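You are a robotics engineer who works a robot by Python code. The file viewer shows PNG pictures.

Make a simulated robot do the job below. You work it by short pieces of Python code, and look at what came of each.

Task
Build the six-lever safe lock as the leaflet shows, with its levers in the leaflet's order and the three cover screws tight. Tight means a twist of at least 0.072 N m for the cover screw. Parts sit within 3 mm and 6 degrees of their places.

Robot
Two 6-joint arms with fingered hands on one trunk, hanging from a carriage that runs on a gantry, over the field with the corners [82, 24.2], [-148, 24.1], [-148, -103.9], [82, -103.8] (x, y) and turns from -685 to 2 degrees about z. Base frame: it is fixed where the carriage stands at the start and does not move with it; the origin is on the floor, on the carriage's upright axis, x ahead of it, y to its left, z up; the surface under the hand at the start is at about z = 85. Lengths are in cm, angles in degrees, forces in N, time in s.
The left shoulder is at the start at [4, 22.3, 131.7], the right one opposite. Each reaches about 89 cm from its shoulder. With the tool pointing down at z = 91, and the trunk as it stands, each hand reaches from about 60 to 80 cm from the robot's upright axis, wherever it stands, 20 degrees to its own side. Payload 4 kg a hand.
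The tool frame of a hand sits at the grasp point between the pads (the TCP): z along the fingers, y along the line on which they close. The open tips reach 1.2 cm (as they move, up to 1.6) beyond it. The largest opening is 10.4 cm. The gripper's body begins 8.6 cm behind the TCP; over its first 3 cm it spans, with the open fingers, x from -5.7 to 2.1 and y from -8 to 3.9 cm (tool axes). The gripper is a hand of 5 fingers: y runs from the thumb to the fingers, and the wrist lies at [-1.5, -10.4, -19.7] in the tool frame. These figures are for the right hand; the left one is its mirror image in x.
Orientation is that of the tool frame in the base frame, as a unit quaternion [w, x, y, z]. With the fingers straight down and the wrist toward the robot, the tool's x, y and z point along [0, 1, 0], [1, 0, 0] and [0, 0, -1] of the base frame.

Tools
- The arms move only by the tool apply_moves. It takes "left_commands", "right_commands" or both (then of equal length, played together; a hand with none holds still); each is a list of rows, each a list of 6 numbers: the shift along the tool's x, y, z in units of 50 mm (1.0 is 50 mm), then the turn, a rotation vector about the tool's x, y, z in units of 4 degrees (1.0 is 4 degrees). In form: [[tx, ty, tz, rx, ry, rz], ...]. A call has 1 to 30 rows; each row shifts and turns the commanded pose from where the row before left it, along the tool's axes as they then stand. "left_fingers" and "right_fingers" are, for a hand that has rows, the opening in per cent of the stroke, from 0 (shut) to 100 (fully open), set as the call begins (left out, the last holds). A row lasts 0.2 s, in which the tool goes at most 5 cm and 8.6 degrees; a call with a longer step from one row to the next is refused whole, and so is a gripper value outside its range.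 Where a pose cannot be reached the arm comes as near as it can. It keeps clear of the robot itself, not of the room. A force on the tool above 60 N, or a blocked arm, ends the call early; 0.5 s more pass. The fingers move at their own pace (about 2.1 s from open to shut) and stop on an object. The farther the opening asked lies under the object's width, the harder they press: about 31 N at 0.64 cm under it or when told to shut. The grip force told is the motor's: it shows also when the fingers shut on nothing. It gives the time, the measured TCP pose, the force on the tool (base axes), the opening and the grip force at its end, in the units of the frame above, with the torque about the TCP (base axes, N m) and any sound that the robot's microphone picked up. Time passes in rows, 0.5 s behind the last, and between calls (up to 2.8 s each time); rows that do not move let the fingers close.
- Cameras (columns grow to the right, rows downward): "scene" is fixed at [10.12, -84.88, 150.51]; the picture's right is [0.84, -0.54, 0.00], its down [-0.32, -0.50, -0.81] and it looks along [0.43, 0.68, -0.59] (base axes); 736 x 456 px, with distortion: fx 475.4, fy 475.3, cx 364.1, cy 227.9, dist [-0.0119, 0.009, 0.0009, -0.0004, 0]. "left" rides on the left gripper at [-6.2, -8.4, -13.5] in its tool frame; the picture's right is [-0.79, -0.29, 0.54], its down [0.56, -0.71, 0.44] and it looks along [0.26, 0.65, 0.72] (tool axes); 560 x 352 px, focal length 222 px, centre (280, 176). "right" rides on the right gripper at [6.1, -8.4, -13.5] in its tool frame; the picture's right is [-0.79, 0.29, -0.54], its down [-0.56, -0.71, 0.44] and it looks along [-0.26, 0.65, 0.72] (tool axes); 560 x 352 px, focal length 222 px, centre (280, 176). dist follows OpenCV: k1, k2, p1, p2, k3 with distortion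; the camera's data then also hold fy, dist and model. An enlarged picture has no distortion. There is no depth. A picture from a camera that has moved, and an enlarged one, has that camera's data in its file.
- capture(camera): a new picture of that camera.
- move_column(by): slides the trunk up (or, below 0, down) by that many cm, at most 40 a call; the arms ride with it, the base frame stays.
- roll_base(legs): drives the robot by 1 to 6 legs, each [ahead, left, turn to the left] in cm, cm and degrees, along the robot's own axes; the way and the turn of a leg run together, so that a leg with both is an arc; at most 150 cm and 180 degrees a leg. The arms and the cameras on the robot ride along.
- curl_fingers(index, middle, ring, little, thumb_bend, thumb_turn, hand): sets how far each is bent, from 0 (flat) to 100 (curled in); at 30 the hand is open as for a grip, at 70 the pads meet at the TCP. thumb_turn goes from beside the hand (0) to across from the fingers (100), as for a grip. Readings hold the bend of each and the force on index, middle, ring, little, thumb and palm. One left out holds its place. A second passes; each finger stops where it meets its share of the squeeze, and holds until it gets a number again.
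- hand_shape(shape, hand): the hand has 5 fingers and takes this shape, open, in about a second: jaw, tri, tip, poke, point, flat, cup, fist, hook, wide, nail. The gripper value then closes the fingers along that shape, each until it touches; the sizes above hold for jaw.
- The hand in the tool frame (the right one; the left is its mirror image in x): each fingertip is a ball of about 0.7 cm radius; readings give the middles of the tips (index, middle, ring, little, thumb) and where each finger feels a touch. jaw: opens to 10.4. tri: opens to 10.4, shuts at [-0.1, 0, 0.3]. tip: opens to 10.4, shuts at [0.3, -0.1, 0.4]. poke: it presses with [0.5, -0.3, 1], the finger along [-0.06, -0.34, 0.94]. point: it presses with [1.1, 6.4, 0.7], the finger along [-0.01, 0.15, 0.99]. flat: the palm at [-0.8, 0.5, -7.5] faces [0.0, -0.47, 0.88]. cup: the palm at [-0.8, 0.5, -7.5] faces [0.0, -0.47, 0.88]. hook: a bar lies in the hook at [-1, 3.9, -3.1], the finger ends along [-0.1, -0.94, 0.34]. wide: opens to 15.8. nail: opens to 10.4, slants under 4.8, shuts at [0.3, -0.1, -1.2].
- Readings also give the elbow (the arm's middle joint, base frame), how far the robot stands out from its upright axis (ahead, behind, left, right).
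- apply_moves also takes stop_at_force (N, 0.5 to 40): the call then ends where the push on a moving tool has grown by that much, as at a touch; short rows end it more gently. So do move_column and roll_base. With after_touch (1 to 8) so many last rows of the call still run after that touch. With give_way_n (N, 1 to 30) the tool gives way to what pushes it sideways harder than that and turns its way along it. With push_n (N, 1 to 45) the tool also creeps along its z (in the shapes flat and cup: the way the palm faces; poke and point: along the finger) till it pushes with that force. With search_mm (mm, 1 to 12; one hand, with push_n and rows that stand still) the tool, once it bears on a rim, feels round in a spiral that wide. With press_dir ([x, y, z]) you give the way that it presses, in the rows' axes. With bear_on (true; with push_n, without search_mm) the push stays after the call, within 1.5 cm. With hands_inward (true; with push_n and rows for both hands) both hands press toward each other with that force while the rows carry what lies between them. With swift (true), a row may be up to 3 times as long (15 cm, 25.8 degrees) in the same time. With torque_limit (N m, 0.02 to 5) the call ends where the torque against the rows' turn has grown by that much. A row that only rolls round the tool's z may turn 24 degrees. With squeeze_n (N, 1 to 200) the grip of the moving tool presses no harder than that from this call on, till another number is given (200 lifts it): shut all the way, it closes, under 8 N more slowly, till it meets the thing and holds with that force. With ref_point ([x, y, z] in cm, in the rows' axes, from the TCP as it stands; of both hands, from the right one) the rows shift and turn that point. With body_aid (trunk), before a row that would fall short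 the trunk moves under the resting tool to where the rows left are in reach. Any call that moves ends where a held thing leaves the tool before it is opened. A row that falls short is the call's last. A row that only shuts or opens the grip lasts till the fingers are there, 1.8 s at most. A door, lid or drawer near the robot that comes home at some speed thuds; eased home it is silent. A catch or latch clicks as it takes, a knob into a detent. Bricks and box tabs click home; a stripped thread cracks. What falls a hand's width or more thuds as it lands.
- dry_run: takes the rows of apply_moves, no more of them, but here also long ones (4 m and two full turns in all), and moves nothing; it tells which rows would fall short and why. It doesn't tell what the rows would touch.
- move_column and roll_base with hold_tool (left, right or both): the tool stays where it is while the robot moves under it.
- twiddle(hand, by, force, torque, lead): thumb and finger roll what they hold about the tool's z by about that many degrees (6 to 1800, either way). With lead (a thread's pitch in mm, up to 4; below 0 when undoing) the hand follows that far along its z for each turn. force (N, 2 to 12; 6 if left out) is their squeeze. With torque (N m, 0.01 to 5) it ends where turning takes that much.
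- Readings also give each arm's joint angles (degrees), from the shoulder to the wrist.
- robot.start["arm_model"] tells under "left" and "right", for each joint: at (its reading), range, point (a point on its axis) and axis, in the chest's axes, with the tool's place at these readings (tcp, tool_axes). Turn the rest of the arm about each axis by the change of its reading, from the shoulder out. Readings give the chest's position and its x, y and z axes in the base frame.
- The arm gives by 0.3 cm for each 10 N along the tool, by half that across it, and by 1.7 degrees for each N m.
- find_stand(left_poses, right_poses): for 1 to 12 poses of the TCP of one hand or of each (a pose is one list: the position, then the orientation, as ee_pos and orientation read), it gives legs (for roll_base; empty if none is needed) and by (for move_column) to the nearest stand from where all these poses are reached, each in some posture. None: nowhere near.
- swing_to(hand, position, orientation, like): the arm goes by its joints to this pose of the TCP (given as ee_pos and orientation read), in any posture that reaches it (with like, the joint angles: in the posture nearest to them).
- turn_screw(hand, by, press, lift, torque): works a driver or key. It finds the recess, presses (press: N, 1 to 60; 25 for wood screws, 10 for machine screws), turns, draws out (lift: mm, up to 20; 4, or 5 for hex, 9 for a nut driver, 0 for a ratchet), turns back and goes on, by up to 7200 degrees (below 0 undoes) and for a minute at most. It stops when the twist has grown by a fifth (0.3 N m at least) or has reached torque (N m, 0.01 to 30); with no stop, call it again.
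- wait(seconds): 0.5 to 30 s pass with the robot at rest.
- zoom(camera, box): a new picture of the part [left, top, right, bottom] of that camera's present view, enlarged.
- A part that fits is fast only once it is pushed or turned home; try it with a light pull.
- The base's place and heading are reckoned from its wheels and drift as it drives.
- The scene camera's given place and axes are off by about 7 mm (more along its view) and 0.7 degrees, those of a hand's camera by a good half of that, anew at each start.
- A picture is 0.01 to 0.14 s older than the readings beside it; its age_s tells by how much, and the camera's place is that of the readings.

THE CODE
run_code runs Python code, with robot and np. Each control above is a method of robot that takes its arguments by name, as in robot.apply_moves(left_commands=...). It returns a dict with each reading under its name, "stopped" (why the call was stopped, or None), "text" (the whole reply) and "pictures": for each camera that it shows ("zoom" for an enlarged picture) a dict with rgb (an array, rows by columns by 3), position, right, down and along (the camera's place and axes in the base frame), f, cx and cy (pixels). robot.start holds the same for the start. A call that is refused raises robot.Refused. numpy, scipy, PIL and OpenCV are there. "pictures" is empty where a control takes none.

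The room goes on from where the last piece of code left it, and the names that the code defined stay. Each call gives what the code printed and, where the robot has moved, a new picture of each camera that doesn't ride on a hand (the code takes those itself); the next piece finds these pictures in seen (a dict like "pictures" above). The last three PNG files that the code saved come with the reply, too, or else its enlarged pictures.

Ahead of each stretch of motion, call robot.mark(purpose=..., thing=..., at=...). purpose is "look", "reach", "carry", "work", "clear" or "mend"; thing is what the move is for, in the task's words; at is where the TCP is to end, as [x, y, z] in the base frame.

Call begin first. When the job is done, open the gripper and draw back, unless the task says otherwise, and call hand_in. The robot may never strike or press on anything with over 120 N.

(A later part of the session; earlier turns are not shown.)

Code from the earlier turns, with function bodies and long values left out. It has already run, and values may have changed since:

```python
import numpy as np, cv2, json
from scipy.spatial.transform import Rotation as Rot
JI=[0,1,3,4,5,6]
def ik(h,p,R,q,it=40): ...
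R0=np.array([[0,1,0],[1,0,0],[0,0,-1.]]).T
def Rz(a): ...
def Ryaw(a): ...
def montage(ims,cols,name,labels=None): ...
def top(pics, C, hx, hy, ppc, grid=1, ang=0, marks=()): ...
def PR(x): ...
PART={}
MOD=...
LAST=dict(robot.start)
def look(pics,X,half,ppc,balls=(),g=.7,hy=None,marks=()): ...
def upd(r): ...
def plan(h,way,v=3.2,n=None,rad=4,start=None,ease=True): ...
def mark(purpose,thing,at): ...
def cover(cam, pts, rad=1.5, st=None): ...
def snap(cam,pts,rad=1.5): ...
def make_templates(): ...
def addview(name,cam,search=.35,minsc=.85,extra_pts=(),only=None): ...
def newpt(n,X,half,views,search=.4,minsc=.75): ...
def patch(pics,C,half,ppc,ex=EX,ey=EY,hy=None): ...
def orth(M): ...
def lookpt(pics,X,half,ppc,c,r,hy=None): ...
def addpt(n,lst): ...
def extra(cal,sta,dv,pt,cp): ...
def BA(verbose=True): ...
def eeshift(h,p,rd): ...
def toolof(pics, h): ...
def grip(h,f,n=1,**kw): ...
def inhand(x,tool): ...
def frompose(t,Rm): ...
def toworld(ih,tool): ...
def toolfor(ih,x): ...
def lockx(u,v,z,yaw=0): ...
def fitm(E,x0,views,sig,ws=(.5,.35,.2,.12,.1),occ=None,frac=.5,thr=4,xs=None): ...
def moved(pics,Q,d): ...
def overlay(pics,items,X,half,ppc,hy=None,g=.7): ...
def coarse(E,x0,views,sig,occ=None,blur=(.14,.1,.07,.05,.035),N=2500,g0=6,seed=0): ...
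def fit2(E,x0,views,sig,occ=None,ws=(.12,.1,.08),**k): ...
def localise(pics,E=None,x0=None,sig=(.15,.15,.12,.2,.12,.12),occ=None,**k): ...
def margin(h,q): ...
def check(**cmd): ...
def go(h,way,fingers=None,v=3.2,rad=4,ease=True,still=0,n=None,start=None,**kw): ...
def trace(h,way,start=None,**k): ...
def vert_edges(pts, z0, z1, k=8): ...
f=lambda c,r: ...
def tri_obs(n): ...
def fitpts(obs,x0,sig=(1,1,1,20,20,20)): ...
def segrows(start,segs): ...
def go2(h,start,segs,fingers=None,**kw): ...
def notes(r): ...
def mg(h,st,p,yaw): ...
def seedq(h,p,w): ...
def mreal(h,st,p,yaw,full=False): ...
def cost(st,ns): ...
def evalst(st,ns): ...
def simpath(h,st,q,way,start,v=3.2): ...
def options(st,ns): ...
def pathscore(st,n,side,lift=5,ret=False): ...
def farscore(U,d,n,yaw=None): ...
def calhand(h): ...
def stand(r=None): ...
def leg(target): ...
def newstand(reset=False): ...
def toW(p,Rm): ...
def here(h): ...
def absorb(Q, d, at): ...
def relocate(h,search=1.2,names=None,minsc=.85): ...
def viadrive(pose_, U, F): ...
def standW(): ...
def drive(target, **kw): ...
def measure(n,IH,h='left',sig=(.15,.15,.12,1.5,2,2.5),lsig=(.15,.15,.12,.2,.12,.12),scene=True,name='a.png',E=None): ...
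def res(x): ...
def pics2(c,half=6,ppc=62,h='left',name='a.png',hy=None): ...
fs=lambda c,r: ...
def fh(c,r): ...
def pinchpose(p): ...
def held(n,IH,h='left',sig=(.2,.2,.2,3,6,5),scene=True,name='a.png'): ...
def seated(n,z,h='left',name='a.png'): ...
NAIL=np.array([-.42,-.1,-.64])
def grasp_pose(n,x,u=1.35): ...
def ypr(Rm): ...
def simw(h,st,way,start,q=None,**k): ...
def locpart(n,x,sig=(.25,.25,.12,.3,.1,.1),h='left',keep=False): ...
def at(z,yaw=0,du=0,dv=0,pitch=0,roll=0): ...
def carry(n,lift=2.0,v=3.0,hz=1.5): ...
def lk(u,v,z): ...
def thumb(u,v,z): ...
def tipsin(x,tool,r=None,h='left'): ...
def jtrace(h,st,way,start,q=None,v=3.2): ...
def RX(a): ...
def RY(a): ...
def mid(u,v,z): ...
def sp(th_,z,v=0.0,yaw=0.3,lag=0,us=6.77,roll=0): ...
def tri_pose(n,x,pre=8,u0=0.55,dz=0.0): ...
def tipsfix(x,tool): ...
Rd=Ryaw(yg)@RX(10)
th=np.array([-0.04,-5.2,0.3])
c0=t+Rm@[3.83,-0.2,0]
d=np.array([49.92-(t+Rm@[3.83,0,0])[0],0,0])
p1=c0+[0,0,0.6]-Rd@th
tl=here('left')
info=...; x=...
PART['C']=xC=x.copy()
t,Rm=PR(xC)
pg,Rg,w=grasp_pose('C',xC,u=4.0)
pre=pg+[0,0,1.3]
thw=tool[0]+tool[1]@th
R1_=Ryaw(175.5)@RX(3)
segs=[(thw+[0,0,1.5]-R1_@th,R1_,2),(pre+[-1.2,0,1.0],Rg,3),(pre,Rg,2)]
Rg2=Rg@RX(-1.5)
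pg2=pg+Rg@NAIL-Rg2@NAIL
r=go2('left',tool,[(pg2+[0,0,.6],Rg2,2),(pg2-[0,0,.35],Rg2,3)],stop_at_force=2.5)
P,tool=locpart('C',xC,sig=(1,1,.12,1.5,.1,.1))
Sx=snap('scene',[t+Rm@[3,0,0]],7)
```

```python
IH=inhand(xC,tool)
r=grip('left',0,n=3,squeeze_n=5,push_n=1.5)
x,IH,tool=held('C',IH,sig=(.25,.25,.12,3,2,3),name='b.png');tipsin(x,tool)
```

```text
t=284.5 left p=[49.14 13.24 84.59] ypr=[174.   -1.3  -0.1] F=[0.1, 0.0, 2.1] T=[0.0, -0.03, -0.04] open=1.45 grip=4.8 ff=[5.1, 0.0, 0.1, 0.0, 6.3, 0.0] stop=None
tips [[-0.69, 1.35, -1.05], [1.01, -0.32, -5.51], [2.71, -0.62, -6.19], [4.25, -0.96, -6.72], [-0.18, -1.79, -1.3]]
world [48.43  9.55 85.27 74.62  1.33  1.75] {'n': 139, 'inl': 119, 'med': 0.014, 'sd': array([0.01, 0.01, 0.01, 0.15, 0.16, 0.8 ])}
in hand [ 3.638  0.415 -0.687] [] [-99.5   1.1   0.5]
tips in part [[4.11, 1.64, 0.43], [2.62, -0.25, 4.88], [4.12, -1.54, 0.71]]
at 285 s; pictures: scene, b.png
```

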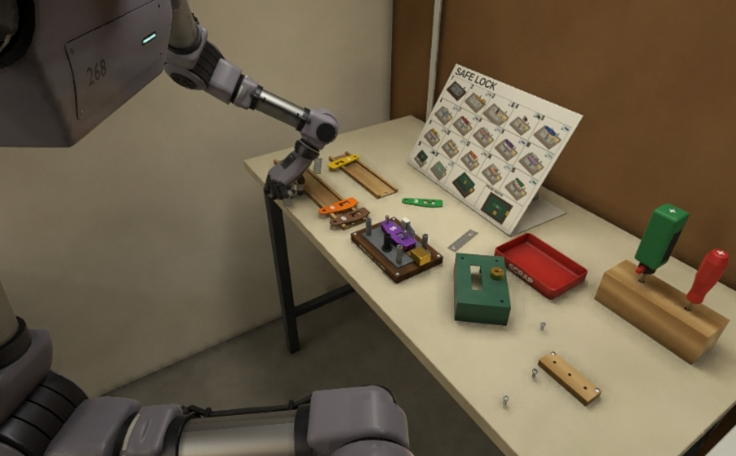

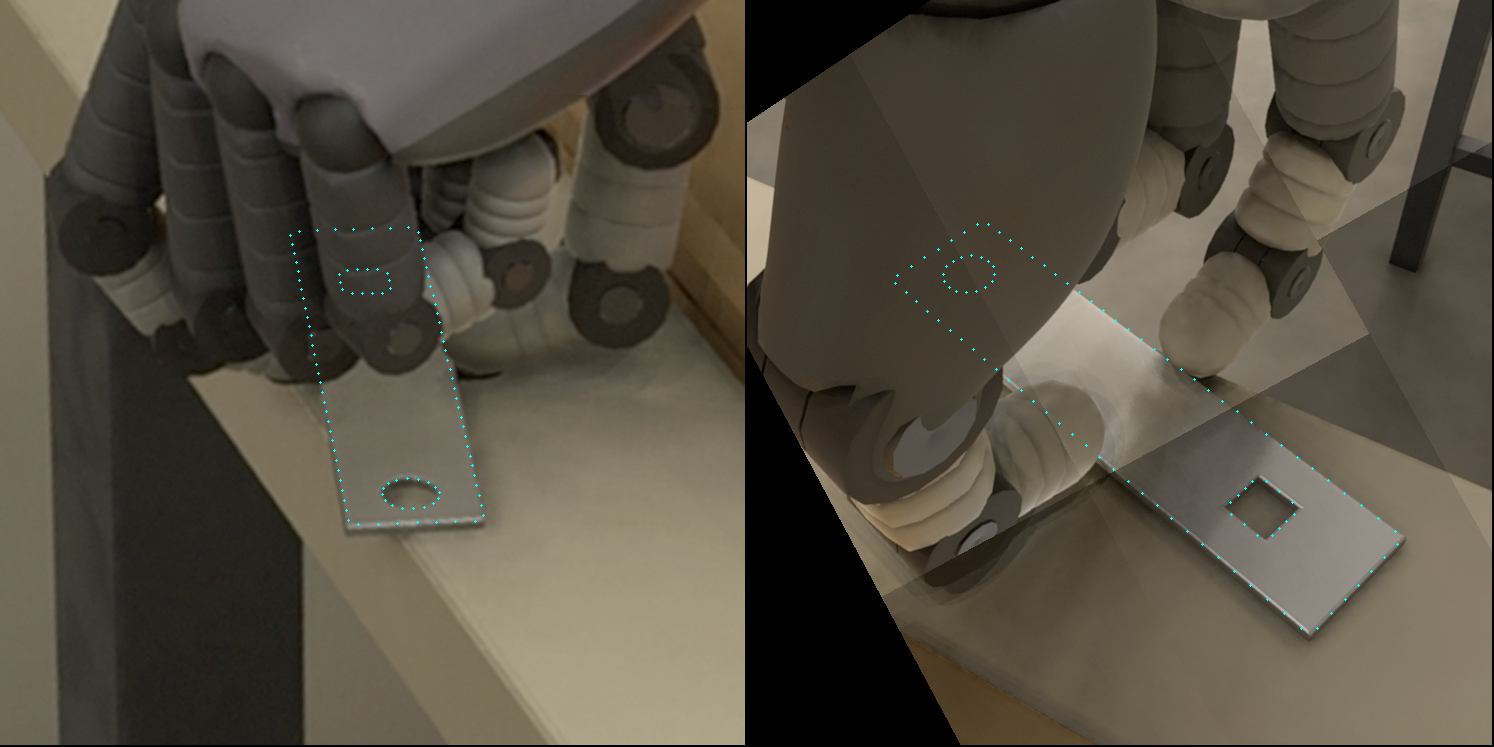

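```python
mark('carry','spacer',at(4.9)[0])
r=go2('left',tool,[(tool[0]+[0.2,0,0.8],tool[1],2),(tool[0]+[1.0,0,2.6],tool[1],3)])
x,I2,tool=held('C',IH,sig=(.25,.25,.2,3,6,5));tipsin(x,tool)
IH=I2;hov=at(5.75)
for xm,ym,zm in[(62,0,92),(64,3,91.5),(60,3,91)]:
    way=[(np.array([54,12,89.5]),Ryaw(-170),-170),(np.array([xm,ym,zm]),Ryaw(-95),-95),(np.array([61.5,-10,94.2]),Ryaw(-25),-25),(hov[0]+[0,.4,1.4],hov[1],ypr(hov[1])[0]),hov+(ypr(hov[1])[0],)]
    st=(tool[0],tool[1])
    way=[(a,b,c+360) for a,b,c in way]
    print(simw('left',standW(),way,tool),len(plan('left',way,v=3.2,start=tool)[0]))
```

```text
t=286.0 left p=[50.13 13.31 87.14] ypr=[174.   -1.5   0.1] F=[-0.2, -0.3, 0.2] T=[-0.01, 0.02, -0.02] open=1.4 grip=5.1 ff=[4.7, 0.1, 0.0, 0.1, 4.7, 0.0] stop=None
world [49.44  9.62 87.76 74.    0.19  0.11] {'n': 137, 'inl': 108, 'med': 0.018, 'sd': array([0.02, 0.02, 0.01, 0.18, 0.19, 0.81])}
in hand [ 3.593  0.406 -0.672] [] [-100.1    0.    -1.3]
tips in part [[4.17, 1.5, 0.47], [2.7, -0.34, 5.0], [4.02, -1.66, 0.54]]
(array([-12.,  -1., 103., -30., -65.,  51.]), np.float64(8.7), 28, 19) 28
(array([-12.,  -1., 103., -30., -65.,  51.]), np.float64(8.7), 26, 21) 28
(array([-12.,  -1., 103., -30., -65.,  51.]), np.float64(8.7), 22, 23) 28
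at 286 s; pictures: scene, a.png
```

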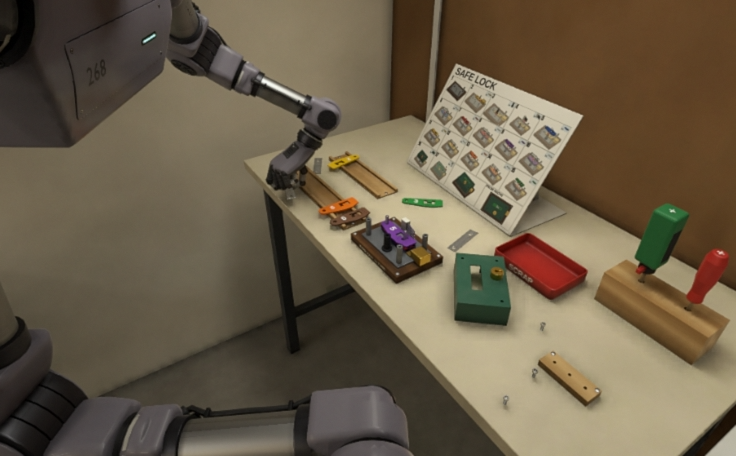

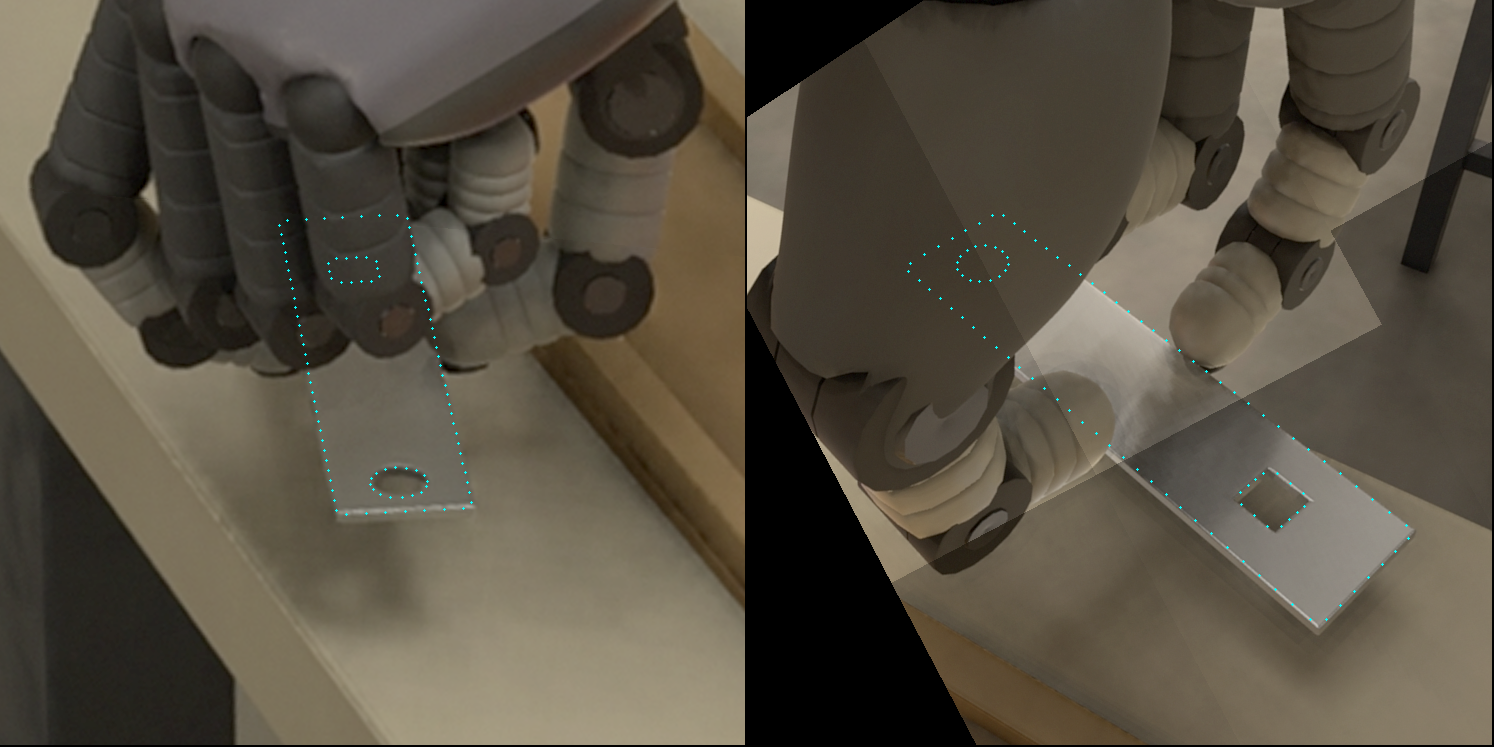

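```python
way=[(np.array([54,12,89.5]),Ryaw(-170),190),(np.array([62,0,92]),Ryaw(-95),265),(np.array([61.5,-10,94.2]),Ryaw(-25),335),(hov[0]+[0,.4,1.4],hov[1],ypr(hov[1])[0]+360),hov+(ypr(hov[1])[0]+360,)]
r=go('left',way,start=tool,v=3.2)
x,tool,P,Sx=measure('C',IH,sig=(.25,.25,.2,2,4,4))
I2=inhand(x,tool);print(I2[0],Rot.from_matrix(R0@I2[1]).as_euler('ZYX',degrees=True).round(1));tipsin(x,tool)
```

```text
t=292.2 left p=[ 61.62 -18.64  92.57] ypr=[ 9.7 -1.2 -0.2] F=[-0.2, 0.0, 0.2] T=[0.01, 0.02, 0.0] open=1.39 grip=5.1 ff=[4.4, 0.0, 0.0, 0.1, 4.4, 0.0] stop=None

localise [ 0.013 -0.14  -0.236 -0.023  0.03   0.059] {'n': 233, 'inl': 205, 'med': 0.01, 'sd': array([0.01, 0.01, 0.02, 0.07, 0.09, 0.09])}
hole [-0.   -0.17  5.81] stump hole [ 6.77 -0.14  5.79] ypr [0.3 0.2 1.7] {'n': 139, 'inl': 126, 'med': 0.008, 'sd': array([0.03, 0.02, 0.03, 0.27, 0.3 , 0.57])}
[ 3.606  0.379 -0.574] [-99.7   0.3   0.3]
tips in part [[4.19, 1.52, 0.55], [2.68, -0.18, 5.12], [4.02, -1.64, 0.71]]
at 292 s; pictures: scene, a.png
```

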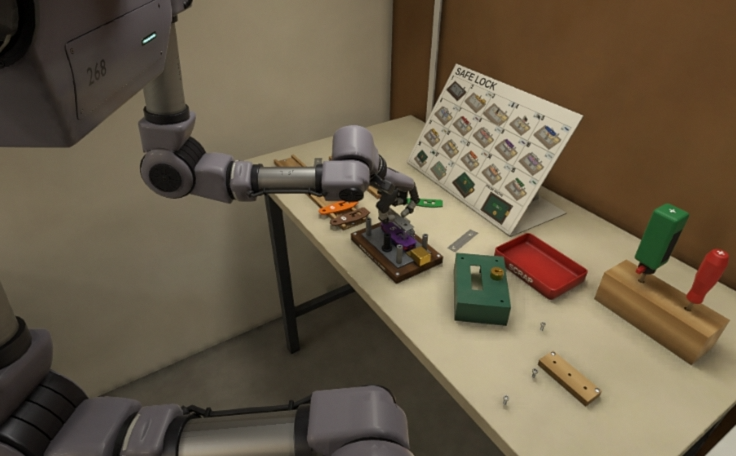

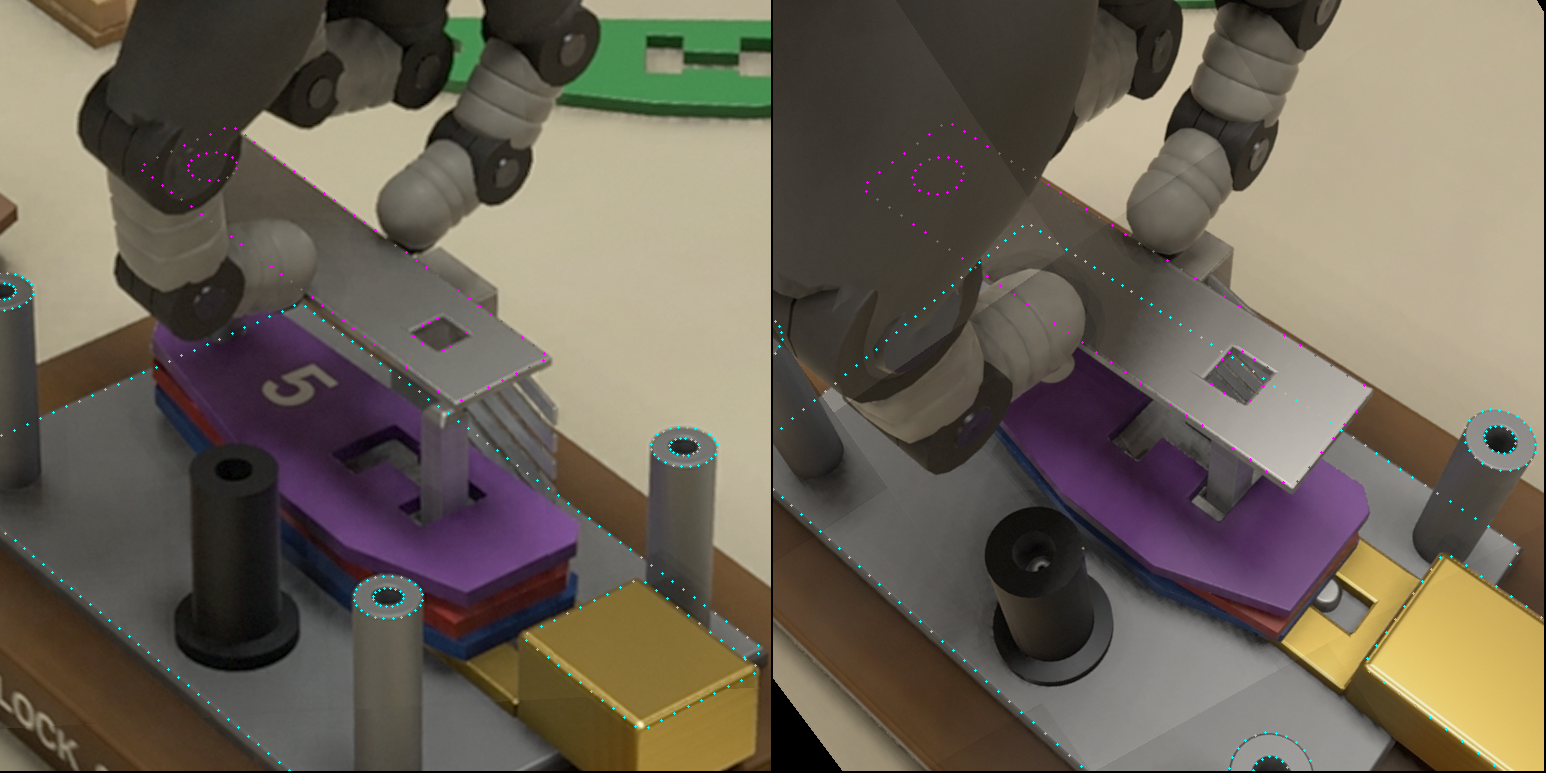

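```python
IH=I2
kw=dict(du=0.0,yaw=0.3,pitch=0,roll=2.5)
r=go2('left',tool,[at(5.0,**kw)+(2,),at(4.55,**kw)+(1,)],stop_at_force=2.0)
x,tool,P,Sx=measure('C',IH,sig=(.2,.2,.2,2,3,3))
I2=inhand(x,tool);print(I2[0],Rot.from_matrix(R0@I2[1]).as_euler('ZYX',degrees=True).round(1))
```

```text
t=293.3 left p=[ 61.71 -18.63  91.34] ypr=[ 9.7 -1.9 -0.8] F=[0.2, 0.3, 1.0] T=[0.01, 0.03, 0.03] open=1.37 grip=5.3 ff=[4.9, 0.0, 0.0, 0.0, 5.0, 0.0] stop=None
localise [-0.006 -0.065 -0.132  0.139  0.03   0.032] {'n': 234, 'inl': 195, 'med': 0.011, 'sd': array([0.01, 0.01, 0.02, 0.07, 0.09, 0.09])}
hole [-0.01  0.03  4.5 ] stump hole [6.76 0.11 4.49] ypr [0.6 0.1 2.7] {'n': 140, 'inl': 128, 'med': 0.007, 'sd': array([0.03, 0.02, 0.04, 0.26, 0.29, 0.55])}
[ 3.621  0.376 -0.574] [-99.4   0.7   0.6]
at 293 s; pictures: scene, a.png
```

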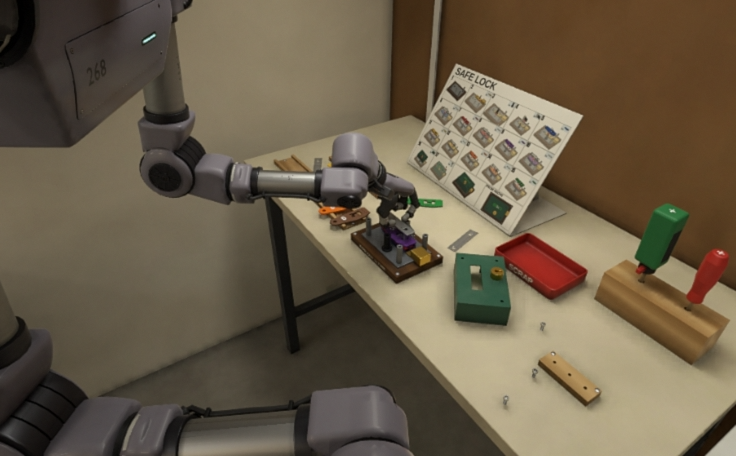

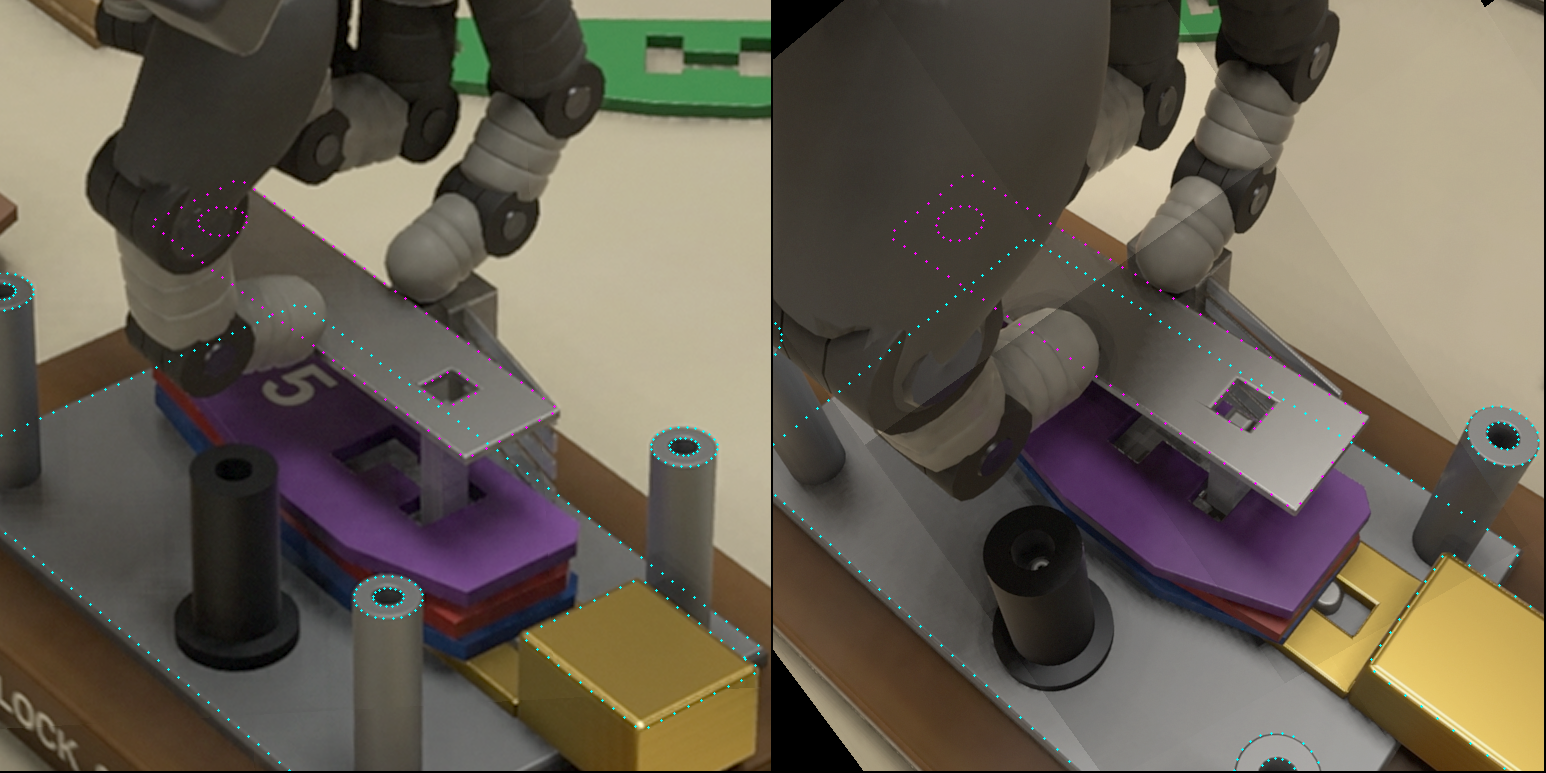

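```python
IH=I2
kw=dict(du=-0.01,yaw=0.3,pitch=-0.8,roll=2.5)
r=go2('left',tool,[at(4.35,**kw)+(1,),at(3.85,**kw)+(3,)],stop_at_force=2.0)
x,tool,P,Sx=measure('C',IH,sig=(.2,.2,.2,2,3,3))
I2=inhand(x,tool);print(I2[0],Rot.from_matrix(R0@I2[1]).as_euler('ZYX',degrees=True).round(1))
```

```text
t=294.4 left p=[ 61.64 -18.68  90.66] ypr=[ 9.5 -1.7 -1.3] F=[-0.5, -0.7, -0.8] T=[0.01, 0.04, 0.01] open=1.36 grip=5.3 ff=[5.3, 0.1, 0.1, 0.0, 4.9, 0.0] stop=None
localise [-0.004  0.08  -0.168  0.002  0.062  0.031] {'n': 227, 'inl': 193, 'med': 0.012, 'sd': array([0.01, 0.01, 0.02, 0.07, 0.09, 0.09])}
hole [-0.   -0.02  3.98] stump hole [6.77 0.02 3.81] ypr [0.4 1.4 2.4] {'n': 146, 'inl': 135, 'med': 0.009, 'sd': array([0.03, 0.02, 0.03, 0.24, 0.27, 0.54])}
[ 3.607  0.388 -0.7  ] [-99.7   2.4   0.6]
at 294 s; pictures: scene, a.png
```

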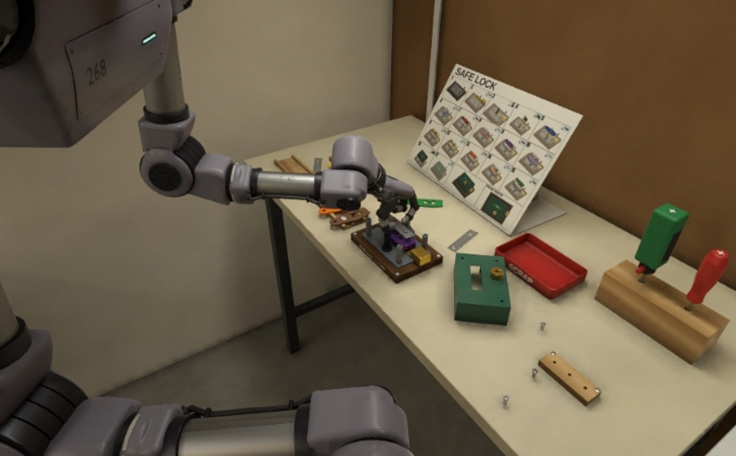

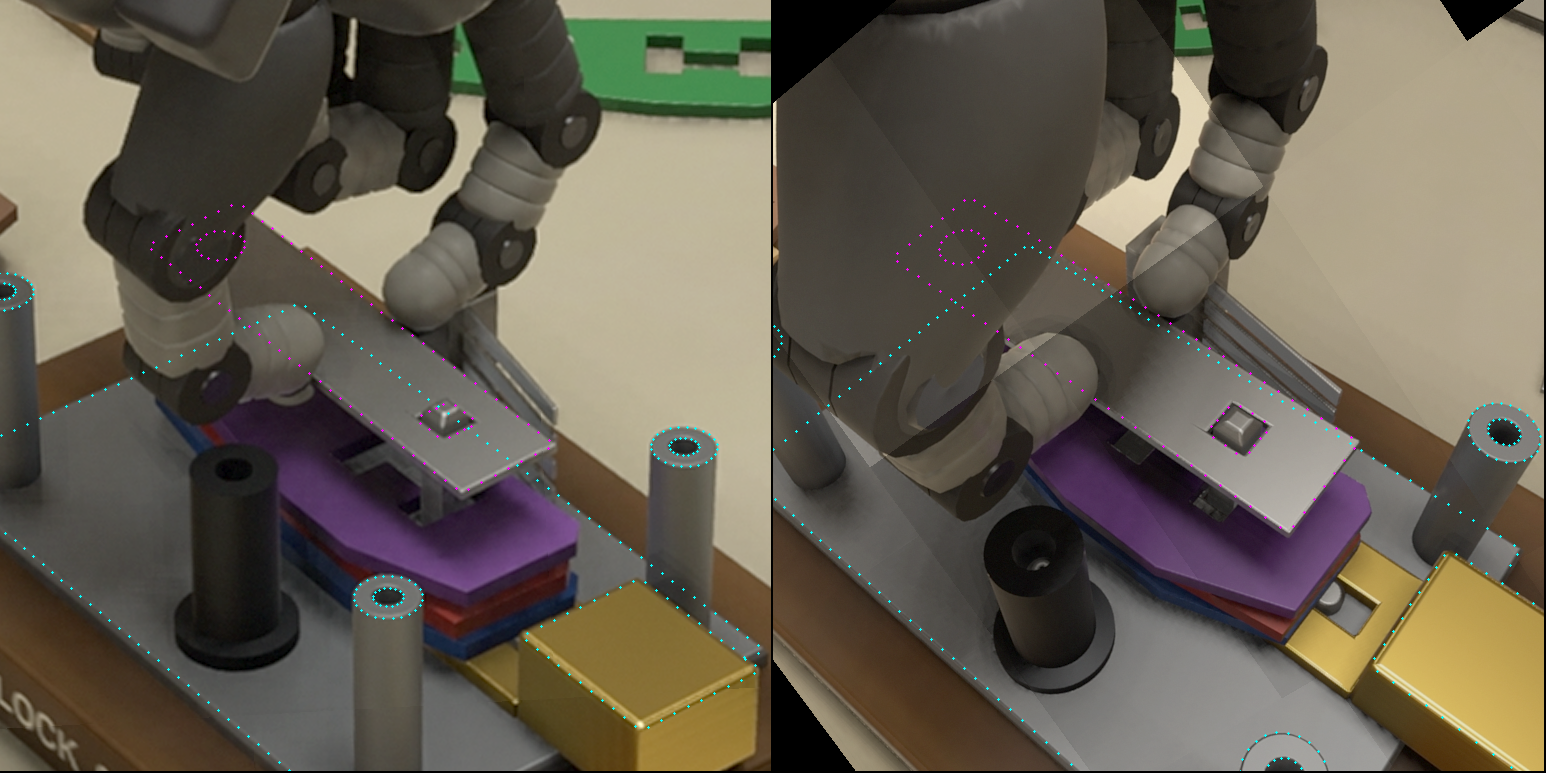

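```python
IH=I2
r=go2('left',tool,[at(3.74,du=0.04,yaw=0.3,pitch=-2,roll=2.5)+(2,)],stop_at_force=2.0)
x,tool,P,Sx=measure('C',IH,sig=(.2,.2,.2,2,3,3),name='b.png')
I2=inhand(x,tool);print(I2[0],Rot.from_matrix(R0@I2[1]).as_euler('ZYX',degrees=True).round(1))
```

```text
t=295.2 left p=[ 61.74 -18.67  90.61] ypr=[ 9.3 -1.1 -4.9] F=[0.1, 0.5, 0.1] T=[-0.01, -0.05, 0.01] open=1.36 grip=5.0 ff=[5.1, 0.1, 0.1, 0.0, 5.0, 0.1] stop=None
localise [ 0.01   0.194 -0.242 -0.066  0.083  0.011] {'n': 233, 'inl': 201, 'med': 0.012, 'sd': array([0.01, 0.01, 0.02, 0.07, 0.09, 0.09])}
hole [ 0.05 -0.08  3.78] stump hole [6.82 0.   3.99] ypr [ 0.7 -1.8  2.6] {'n': 145, 'inl': 135, 'med': 0.006, 'sd': array([0.03, 0.02, 0.03, 0.23, 0.22, 0.52])}
[ 3.621  0.307 -0.761] [-98.9   2.8   0.7]
at 295 s; pictures: scene, b.png
```

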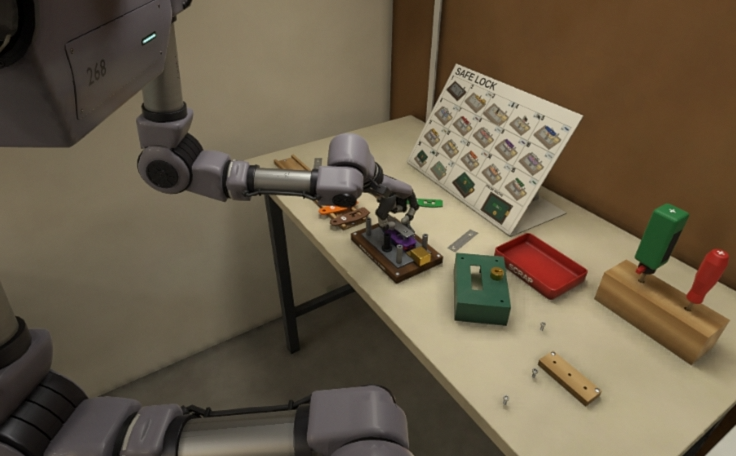

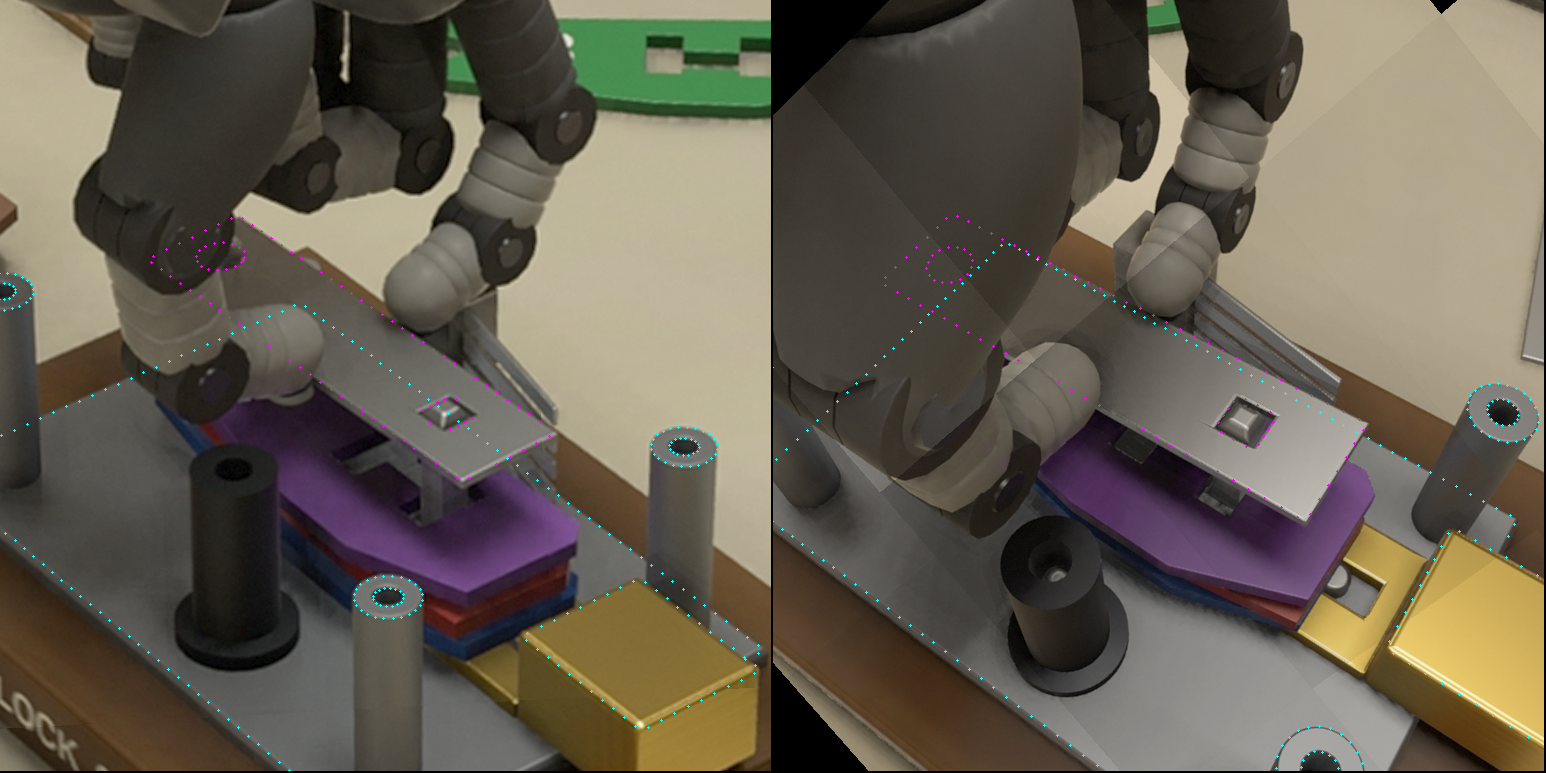

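```python
mark('clear','spacer',tool[0])
r=grip('left',21)
xs,tool=seated('C',2.30)
```

```text
t=296.5 left p=[ 61.77 -18.69  90.66] ypr=[ 9.2 -1.3 -4.9] F=[-0.6, -0.3, 1.1] T=[0.0, 0.02, -0.01] open=2.28 grip=0.2 ff=[0.4, 0.0, 0.0, 0.1, 0.0, 0.0] stop=None
tips [[-0.84, 1.78, -1.17], [0.89, -0.4, -5.06], [2.62, -0.63, -5.77], [4.13, -0.96, -6.39], [0.05, -1.89, -1.25]]
localise [ 0.015  0.205 -0.241 -0.064  0.094 -0.007] {'n': 247, 'inl': 214, 'med': 0.011, 'sd': array([0.01, 0.01, 0.02, 0.07, 0.09, 0.09])}
want z 2.3 hole [ 0.05 -0.02  2.23] stump hole [ 6.82 -0.06  2.21] ypr [-0.4  0.2  1.2] {'n': 136, 'inl': 122, 'med': 0.006, 'sd': array([0.02, 0.02, 0.03, 0.21, 0.2 , 0.52])}
at 297 s; pictures: scene, a.png
```

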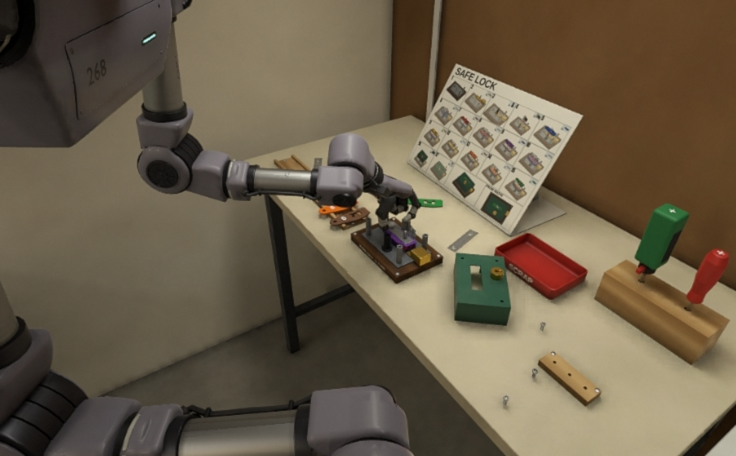

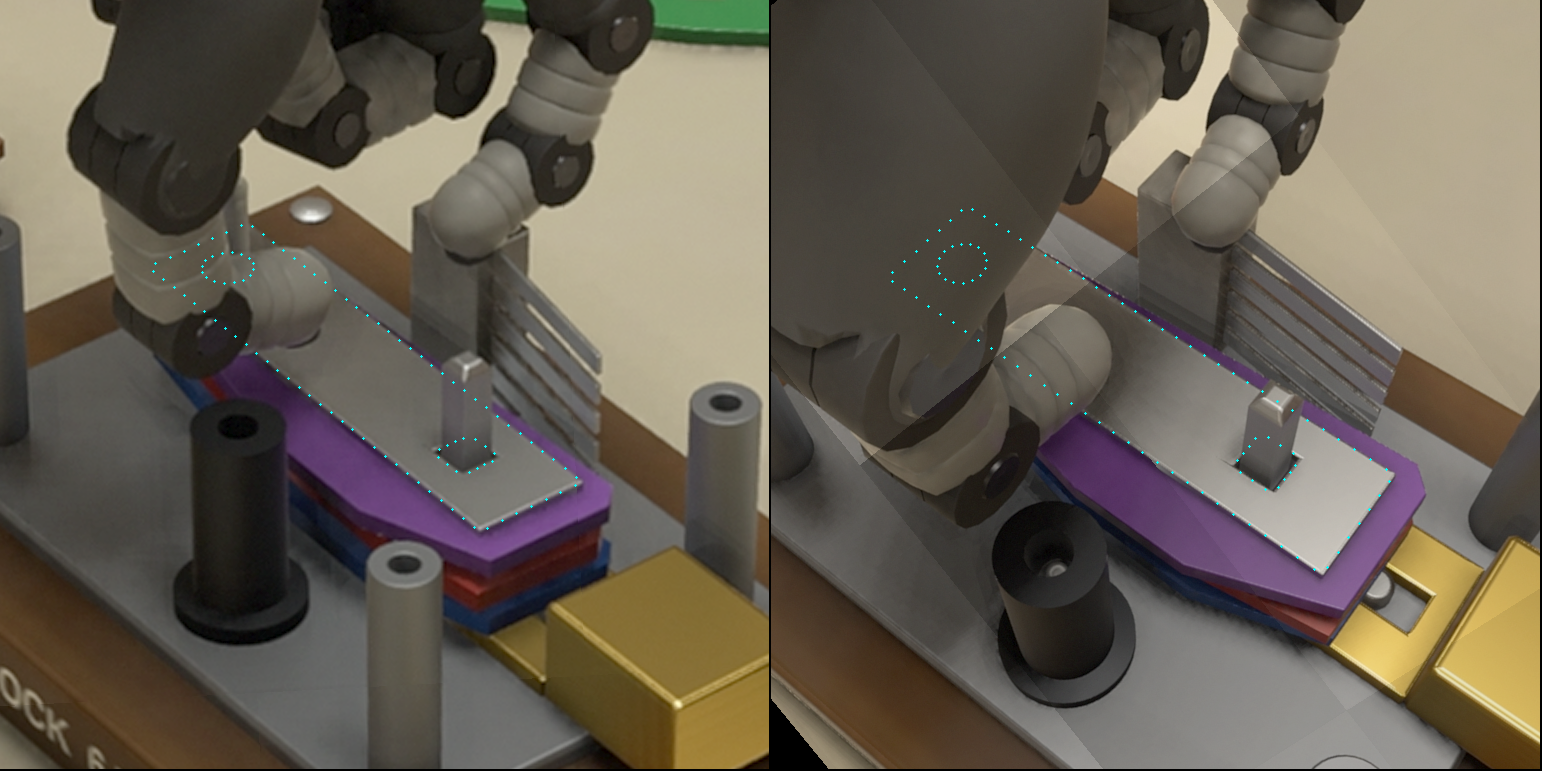

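```python
xY=np.array(PART['yellow']);pgY,RgY,w=grasp_pose('yellow',xY,u=1.3);print(pgY,ypr(RgY))
q0=np.array(LAST['left_joint angles'])[JI];print(q0,standW())
def solve(h,st,p,Rt,q):
    Qz=Rz(-st[2]);q2,e=ik(h,Qz@(p-np.r_[st[0],st[1],st[3]]),Qz@Rt,q,40);return q2,(margin(h,q2) if e<.1 else -9)
place=(np.array([61.5,-16,89.5]),Ryaw(4)@RY(0));hovp=(np.array([61.5,-16,94]),Ryaw(4))
res=[]
for hd in(-50,-35,-20,-10,0):
  for sx in(4,10,16,22):
    for sy in(-32,-24,-16,-8,0):
      for sz in(140,145.8,151):
        st=np.array([sx,sy,hd,sz]);q1,m1=solve('left',st,*place,q0)
        if m1<5:continue
        q1b,m1b=solve('left',st,*hovp,q1)
        if m1b<5:continue
        q2,m2,s6,dj=simpath('left',st,q1b,[(np.r_[68,3,92],Ryaw(-40)),(pgY+[0,0,3],RgY),(pgY,RgY)],hovp,v=5)
        if m2>3:res.append((min(m1,m1b,m2),s6,dj,st.tolist(),q1.round().tolist(),q2.round().tolist()))
res.sort(reverse=True);print(len(res));[print(np.round(a[:3]),*a[3:]) for a in res[:25]]
```

```text
[74.575 20.979 85.568] [-76.31    0.009   0.022]
[-14.    0.7 101.3 -26.1 -58.2  54.3] [ 10.155 -23.745 -34.936 145.72 ]
2
[ 8.  3. 73.] [10.0, -8.0, -50.0, 145.8] [-10.0, -1.0, 95.0, -34.0, -65.0, 62.0] [-11.0, 56.0, 35.0, 123.0, -59.0, -106.0]
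[ 7. 15. 49.] [4, 0, -50, 140] [7.0, -2.0, 88.0, -33.0, -74.0, 57.0] [-10.0, 61.0, 53.0, 114.0, -53.0, -84.0]
at 297 s; pictures: none, as the robot has not moved
```

```python
U=standW();up=(tool[0]+[0,0.3,3.4],Ryaw(5));res=[]
for dx in(0,3,6,9,12):
  for dy in(12,16,20,24,28):
    F_=U+[dx,dy,0,0];s=viadrive(up,U,F_)
    q1,m1=solve('left',U,*up,q0)
    way=[(pgY+[-1,-3,5],Ryaw(-66)),(pgY+[0,0,1.5],RgY),(pgY,RgY)]
    q2,m2,s6,dj=simpath('left',F_,q1,way,s)
    res.append((round(m2),round(s6),round(dj),dx,dy,q2.round().tolist()))
for a in res:
    if a[0]>5:print(a)
```

```text
(18, 36, 24, 0, 16, [17.0, 45.0, 34.0, 88.0, -66.0, -98.0])
(18, 41, 19, 0, 20, [11.0, 43.0, 47.0, 85.0, -63.0, -88.0])
(17, 45, 18, 0, 24, [10.0, 40.0, 54.0, 80.0, -61.0, -80.0])
(16, 49, 17, 0, 28, [10.0, 37.0, 59.0, 75.0, -60.0, -75.0])
(19, 28, 26, 3, 12, [6.0, 49.0, 41.0, 97.0, -65.0, -99.0])
(18, 33, 21, 3, 16, [1.0, 48.0, 53.0, 94.0, -60.0, -89.0])
(17, 38, 19, 3, 20, [0.0, 45.0, 60.0, 89.0, -58.0, -81.0])
(17, 43, 18, 3, 24, [0.0, 42.0, 66.0, 82.0, -57.0, -75.0])
(16, 48, 17, 3, 28, [2.0, 38.0, 69.0, 75.0, -57.0, -69.0])
(19, 24, 29, 6, 12, [-7.0, 52.0, 55.0, 103.0, -58.0, -93.0])
(18, 30, 23, 6, 16, [-9.0, 50.0, 64.0, 98.0, -55.0, -85.0])
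(17, 35, 19, 6, 20, [-9.0, 47.0, 70.0, 91.0, -53.0, -77.0])
(16, 41, 18, 6, 24, [-8.0, 44.0, 75.0, 83.0, -53.0, -70.0])
(15, 47, 17, 6, 28, [-6.0, 39.0, 78.0, 75.0, -54.0, -65.0])
(18, 19, 31, 9, 12, [-17.0, 55.0, 65.0, 109.0, -52.0, -91.0])
(17, 25, 26, 9, 16, [-18.0, 53.0, 72.0, 101.0, -49.0, -82.0])
(17, 32, 21, 9, 20, [-17.0, 49.0, 78.0, 92.0, -48.0, -74.0])
(16, 39, 19, 9, 24, [-15.0, 45.0, 82.0, 83.0, -49.0, -67.0])
(15, 45, 17, 9, 28, [-12.0, 40.0, 85.0, 74.0, -51.0, -61.0])
(18, 12, 43, 12, 12, [-26.0, 57.0, 72.0, 113.0, -45.0, -91.0])
(17, 20, 29, 12, 16, [-26.0, 55.0, 79.0, 104.0, -43.0, -81.0])
(16, 28, 23, 12, 20, [-24.0, 51.0, 84.0, 93.0, -42.0, -72.0])
(15, 36, 20, 12, 24, [-21.0, 46.0, 88.0, 82.0, -44.0, -64.0])
(15, 43, 17, 12, 28, [-18.0, 41.0, 91.0, 73.0, -48.0, -58.0])
at 297 s; pictures: none, as the robot has not moved
```

```python
mark('clear','spacer',up[0])
r=go2('left',tool,[(tool[0]+[0,0,1.0],tool[1],1),up+(2,)])
F_=U+[2,19,0,0];mark('reach','yellow lever 2',pgY)
r=drive(F_[:3])
tool=here('left');pg=pgY+[0,0,.12];Rg=RgY;pre=pg+[0,0,1.6]
way=[(pre+[-1,-3,3.5],Ryaw(-66)),(pre,Rg)]
print(simw('left',standW(),way,tool))
r=go('left',way,start=tool,fingers=38,v=3.2)
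t,Rm=PR(xY);P,tool=locpart('yellow',xY,sig=(.5,.5,.15,.8,.1,.1));Sx=snap('scene',[t+Rm@[3,0,0]],7)
montage([overlay(v,[(MOD['yellow'],xY)],t+Rm@[3,0,0],6,62) for v in (Sx,P)],2,'a.png');tipsin(xY,tool)
```

```text
t=297.6 left p=[ 61.72 -18.42  94.14] ypr=[ 5.1 -0.2  0.2] F=[0.3, -0.3, 0.2] T=[0.05, 0.0, 0.04] open=2.23 grip=0.1 ff=[0.0, 0.1, 0.0, 0.1, 0.0, 0.0] stop=None
drive [ 12.252  -4.755 -34.882 145.7  ] None []
(array([ -0.,  48.,  61.,  90., -59., -81.]), np.float64(17.4), 38, 18)
t=302.7 left p=[74.6  21.06 87.42] ypr=[-76.6  -0.1  -0. ] F=[-0.8, -0.3, 0.1] T=[-0.03, -0.03, 0.0] open=3.81 grip=0.1 ff=[0.0, 0.1, 0.0, 0.0, 0.0, 0.1] stop=None

localise [ 0.048 -0.078 -0.128 -0.072  0.006 -0.015] {'n': 104, 'inl': 98, 'med': 0.012, 'sd': array([0.02, 0.02, 0.04, 0.17, 0.1 , 0.1 ])}
tips in part [[1.31, 2.62, 1.92], [-0.09, -0.64, 5.44], [1.05, -2.74, 1.98]]
at 303 s; pictures: scene, a.png
```

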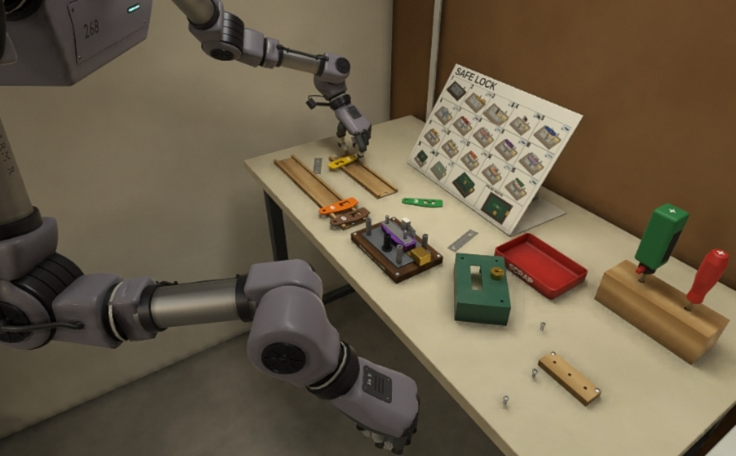

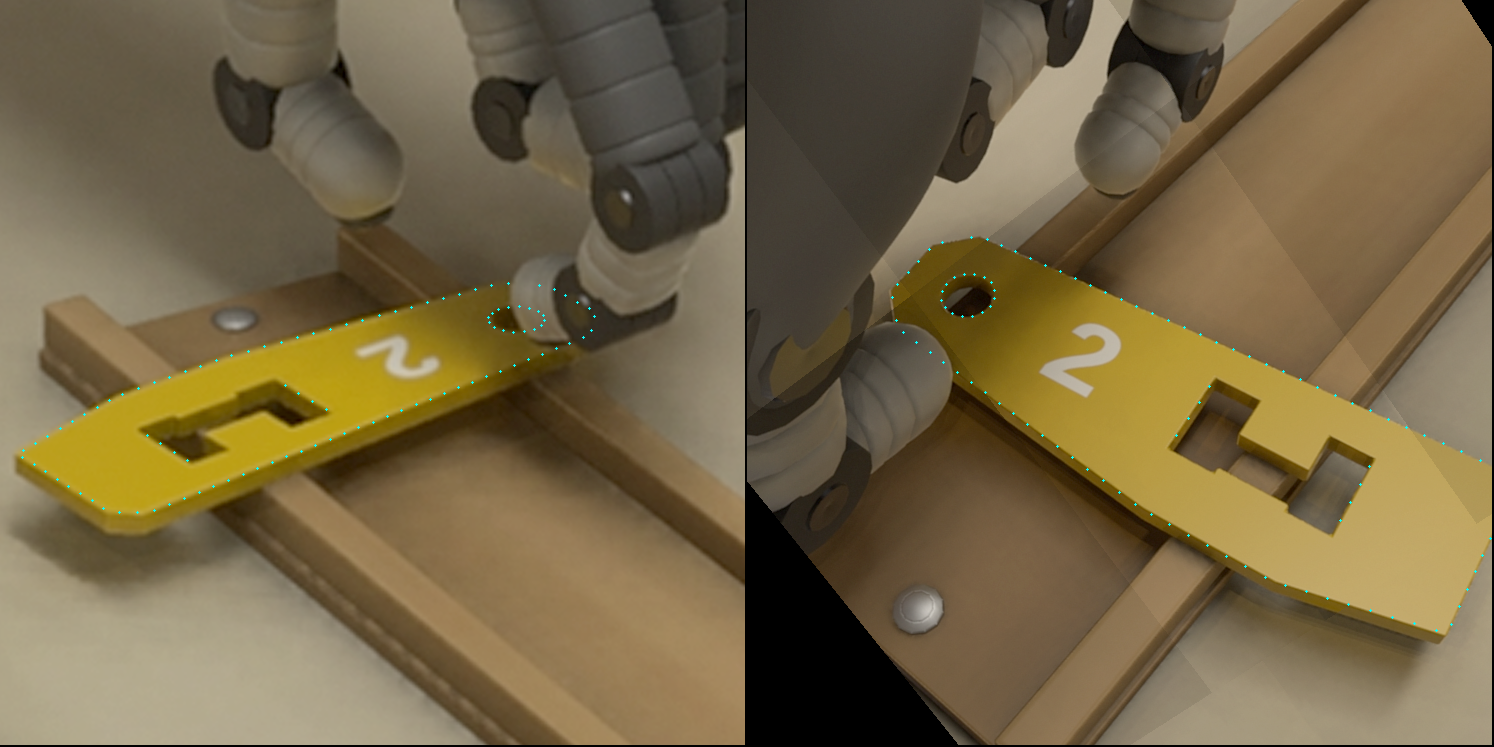

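```python
pg2=pg+Rm@[0.1,-0.03,0]
r=go2('left',tool,[(pg2,Rg,3)],stop_at_force=2.5)
P,tool=locpart('yellow',xY,sig=(.5,.5,.15,.8,.1,.1));tipsin(xY,tool);IH=inhand(xY,tool);print(IH[0])
```

```text
t=303.8 left p=[74.36 21.01 85.78] ypr=[-76.4   0.    0. ] F=[0.4, 0.5, -0.3] T=[0.0, 0.0, -0.03] open=3.81 grip=0.0 ff=[0.1, 0.0, 0.1, 0.1, 0.1, 0.1] stop=None
localise [ 0.005  0.087  0.018 -0.032  0.011 -0.017] {'n': 97, 'inl': 94, 'med': 0.014, 'sd': array([0.02, 0.03, 0.04, 0.18, 0.1 , 0.1 ])}
tips in part [[1.43, 2.6, 0.33], [0.02, -0.65, 3.85], [1.18, -2.76, 0.4]]
[ 0.917  0.199 -0.878]
at 304 s; pictures: scene, 3407_zoom.png, 3408_zoom.png, 3409_zoom.png
```

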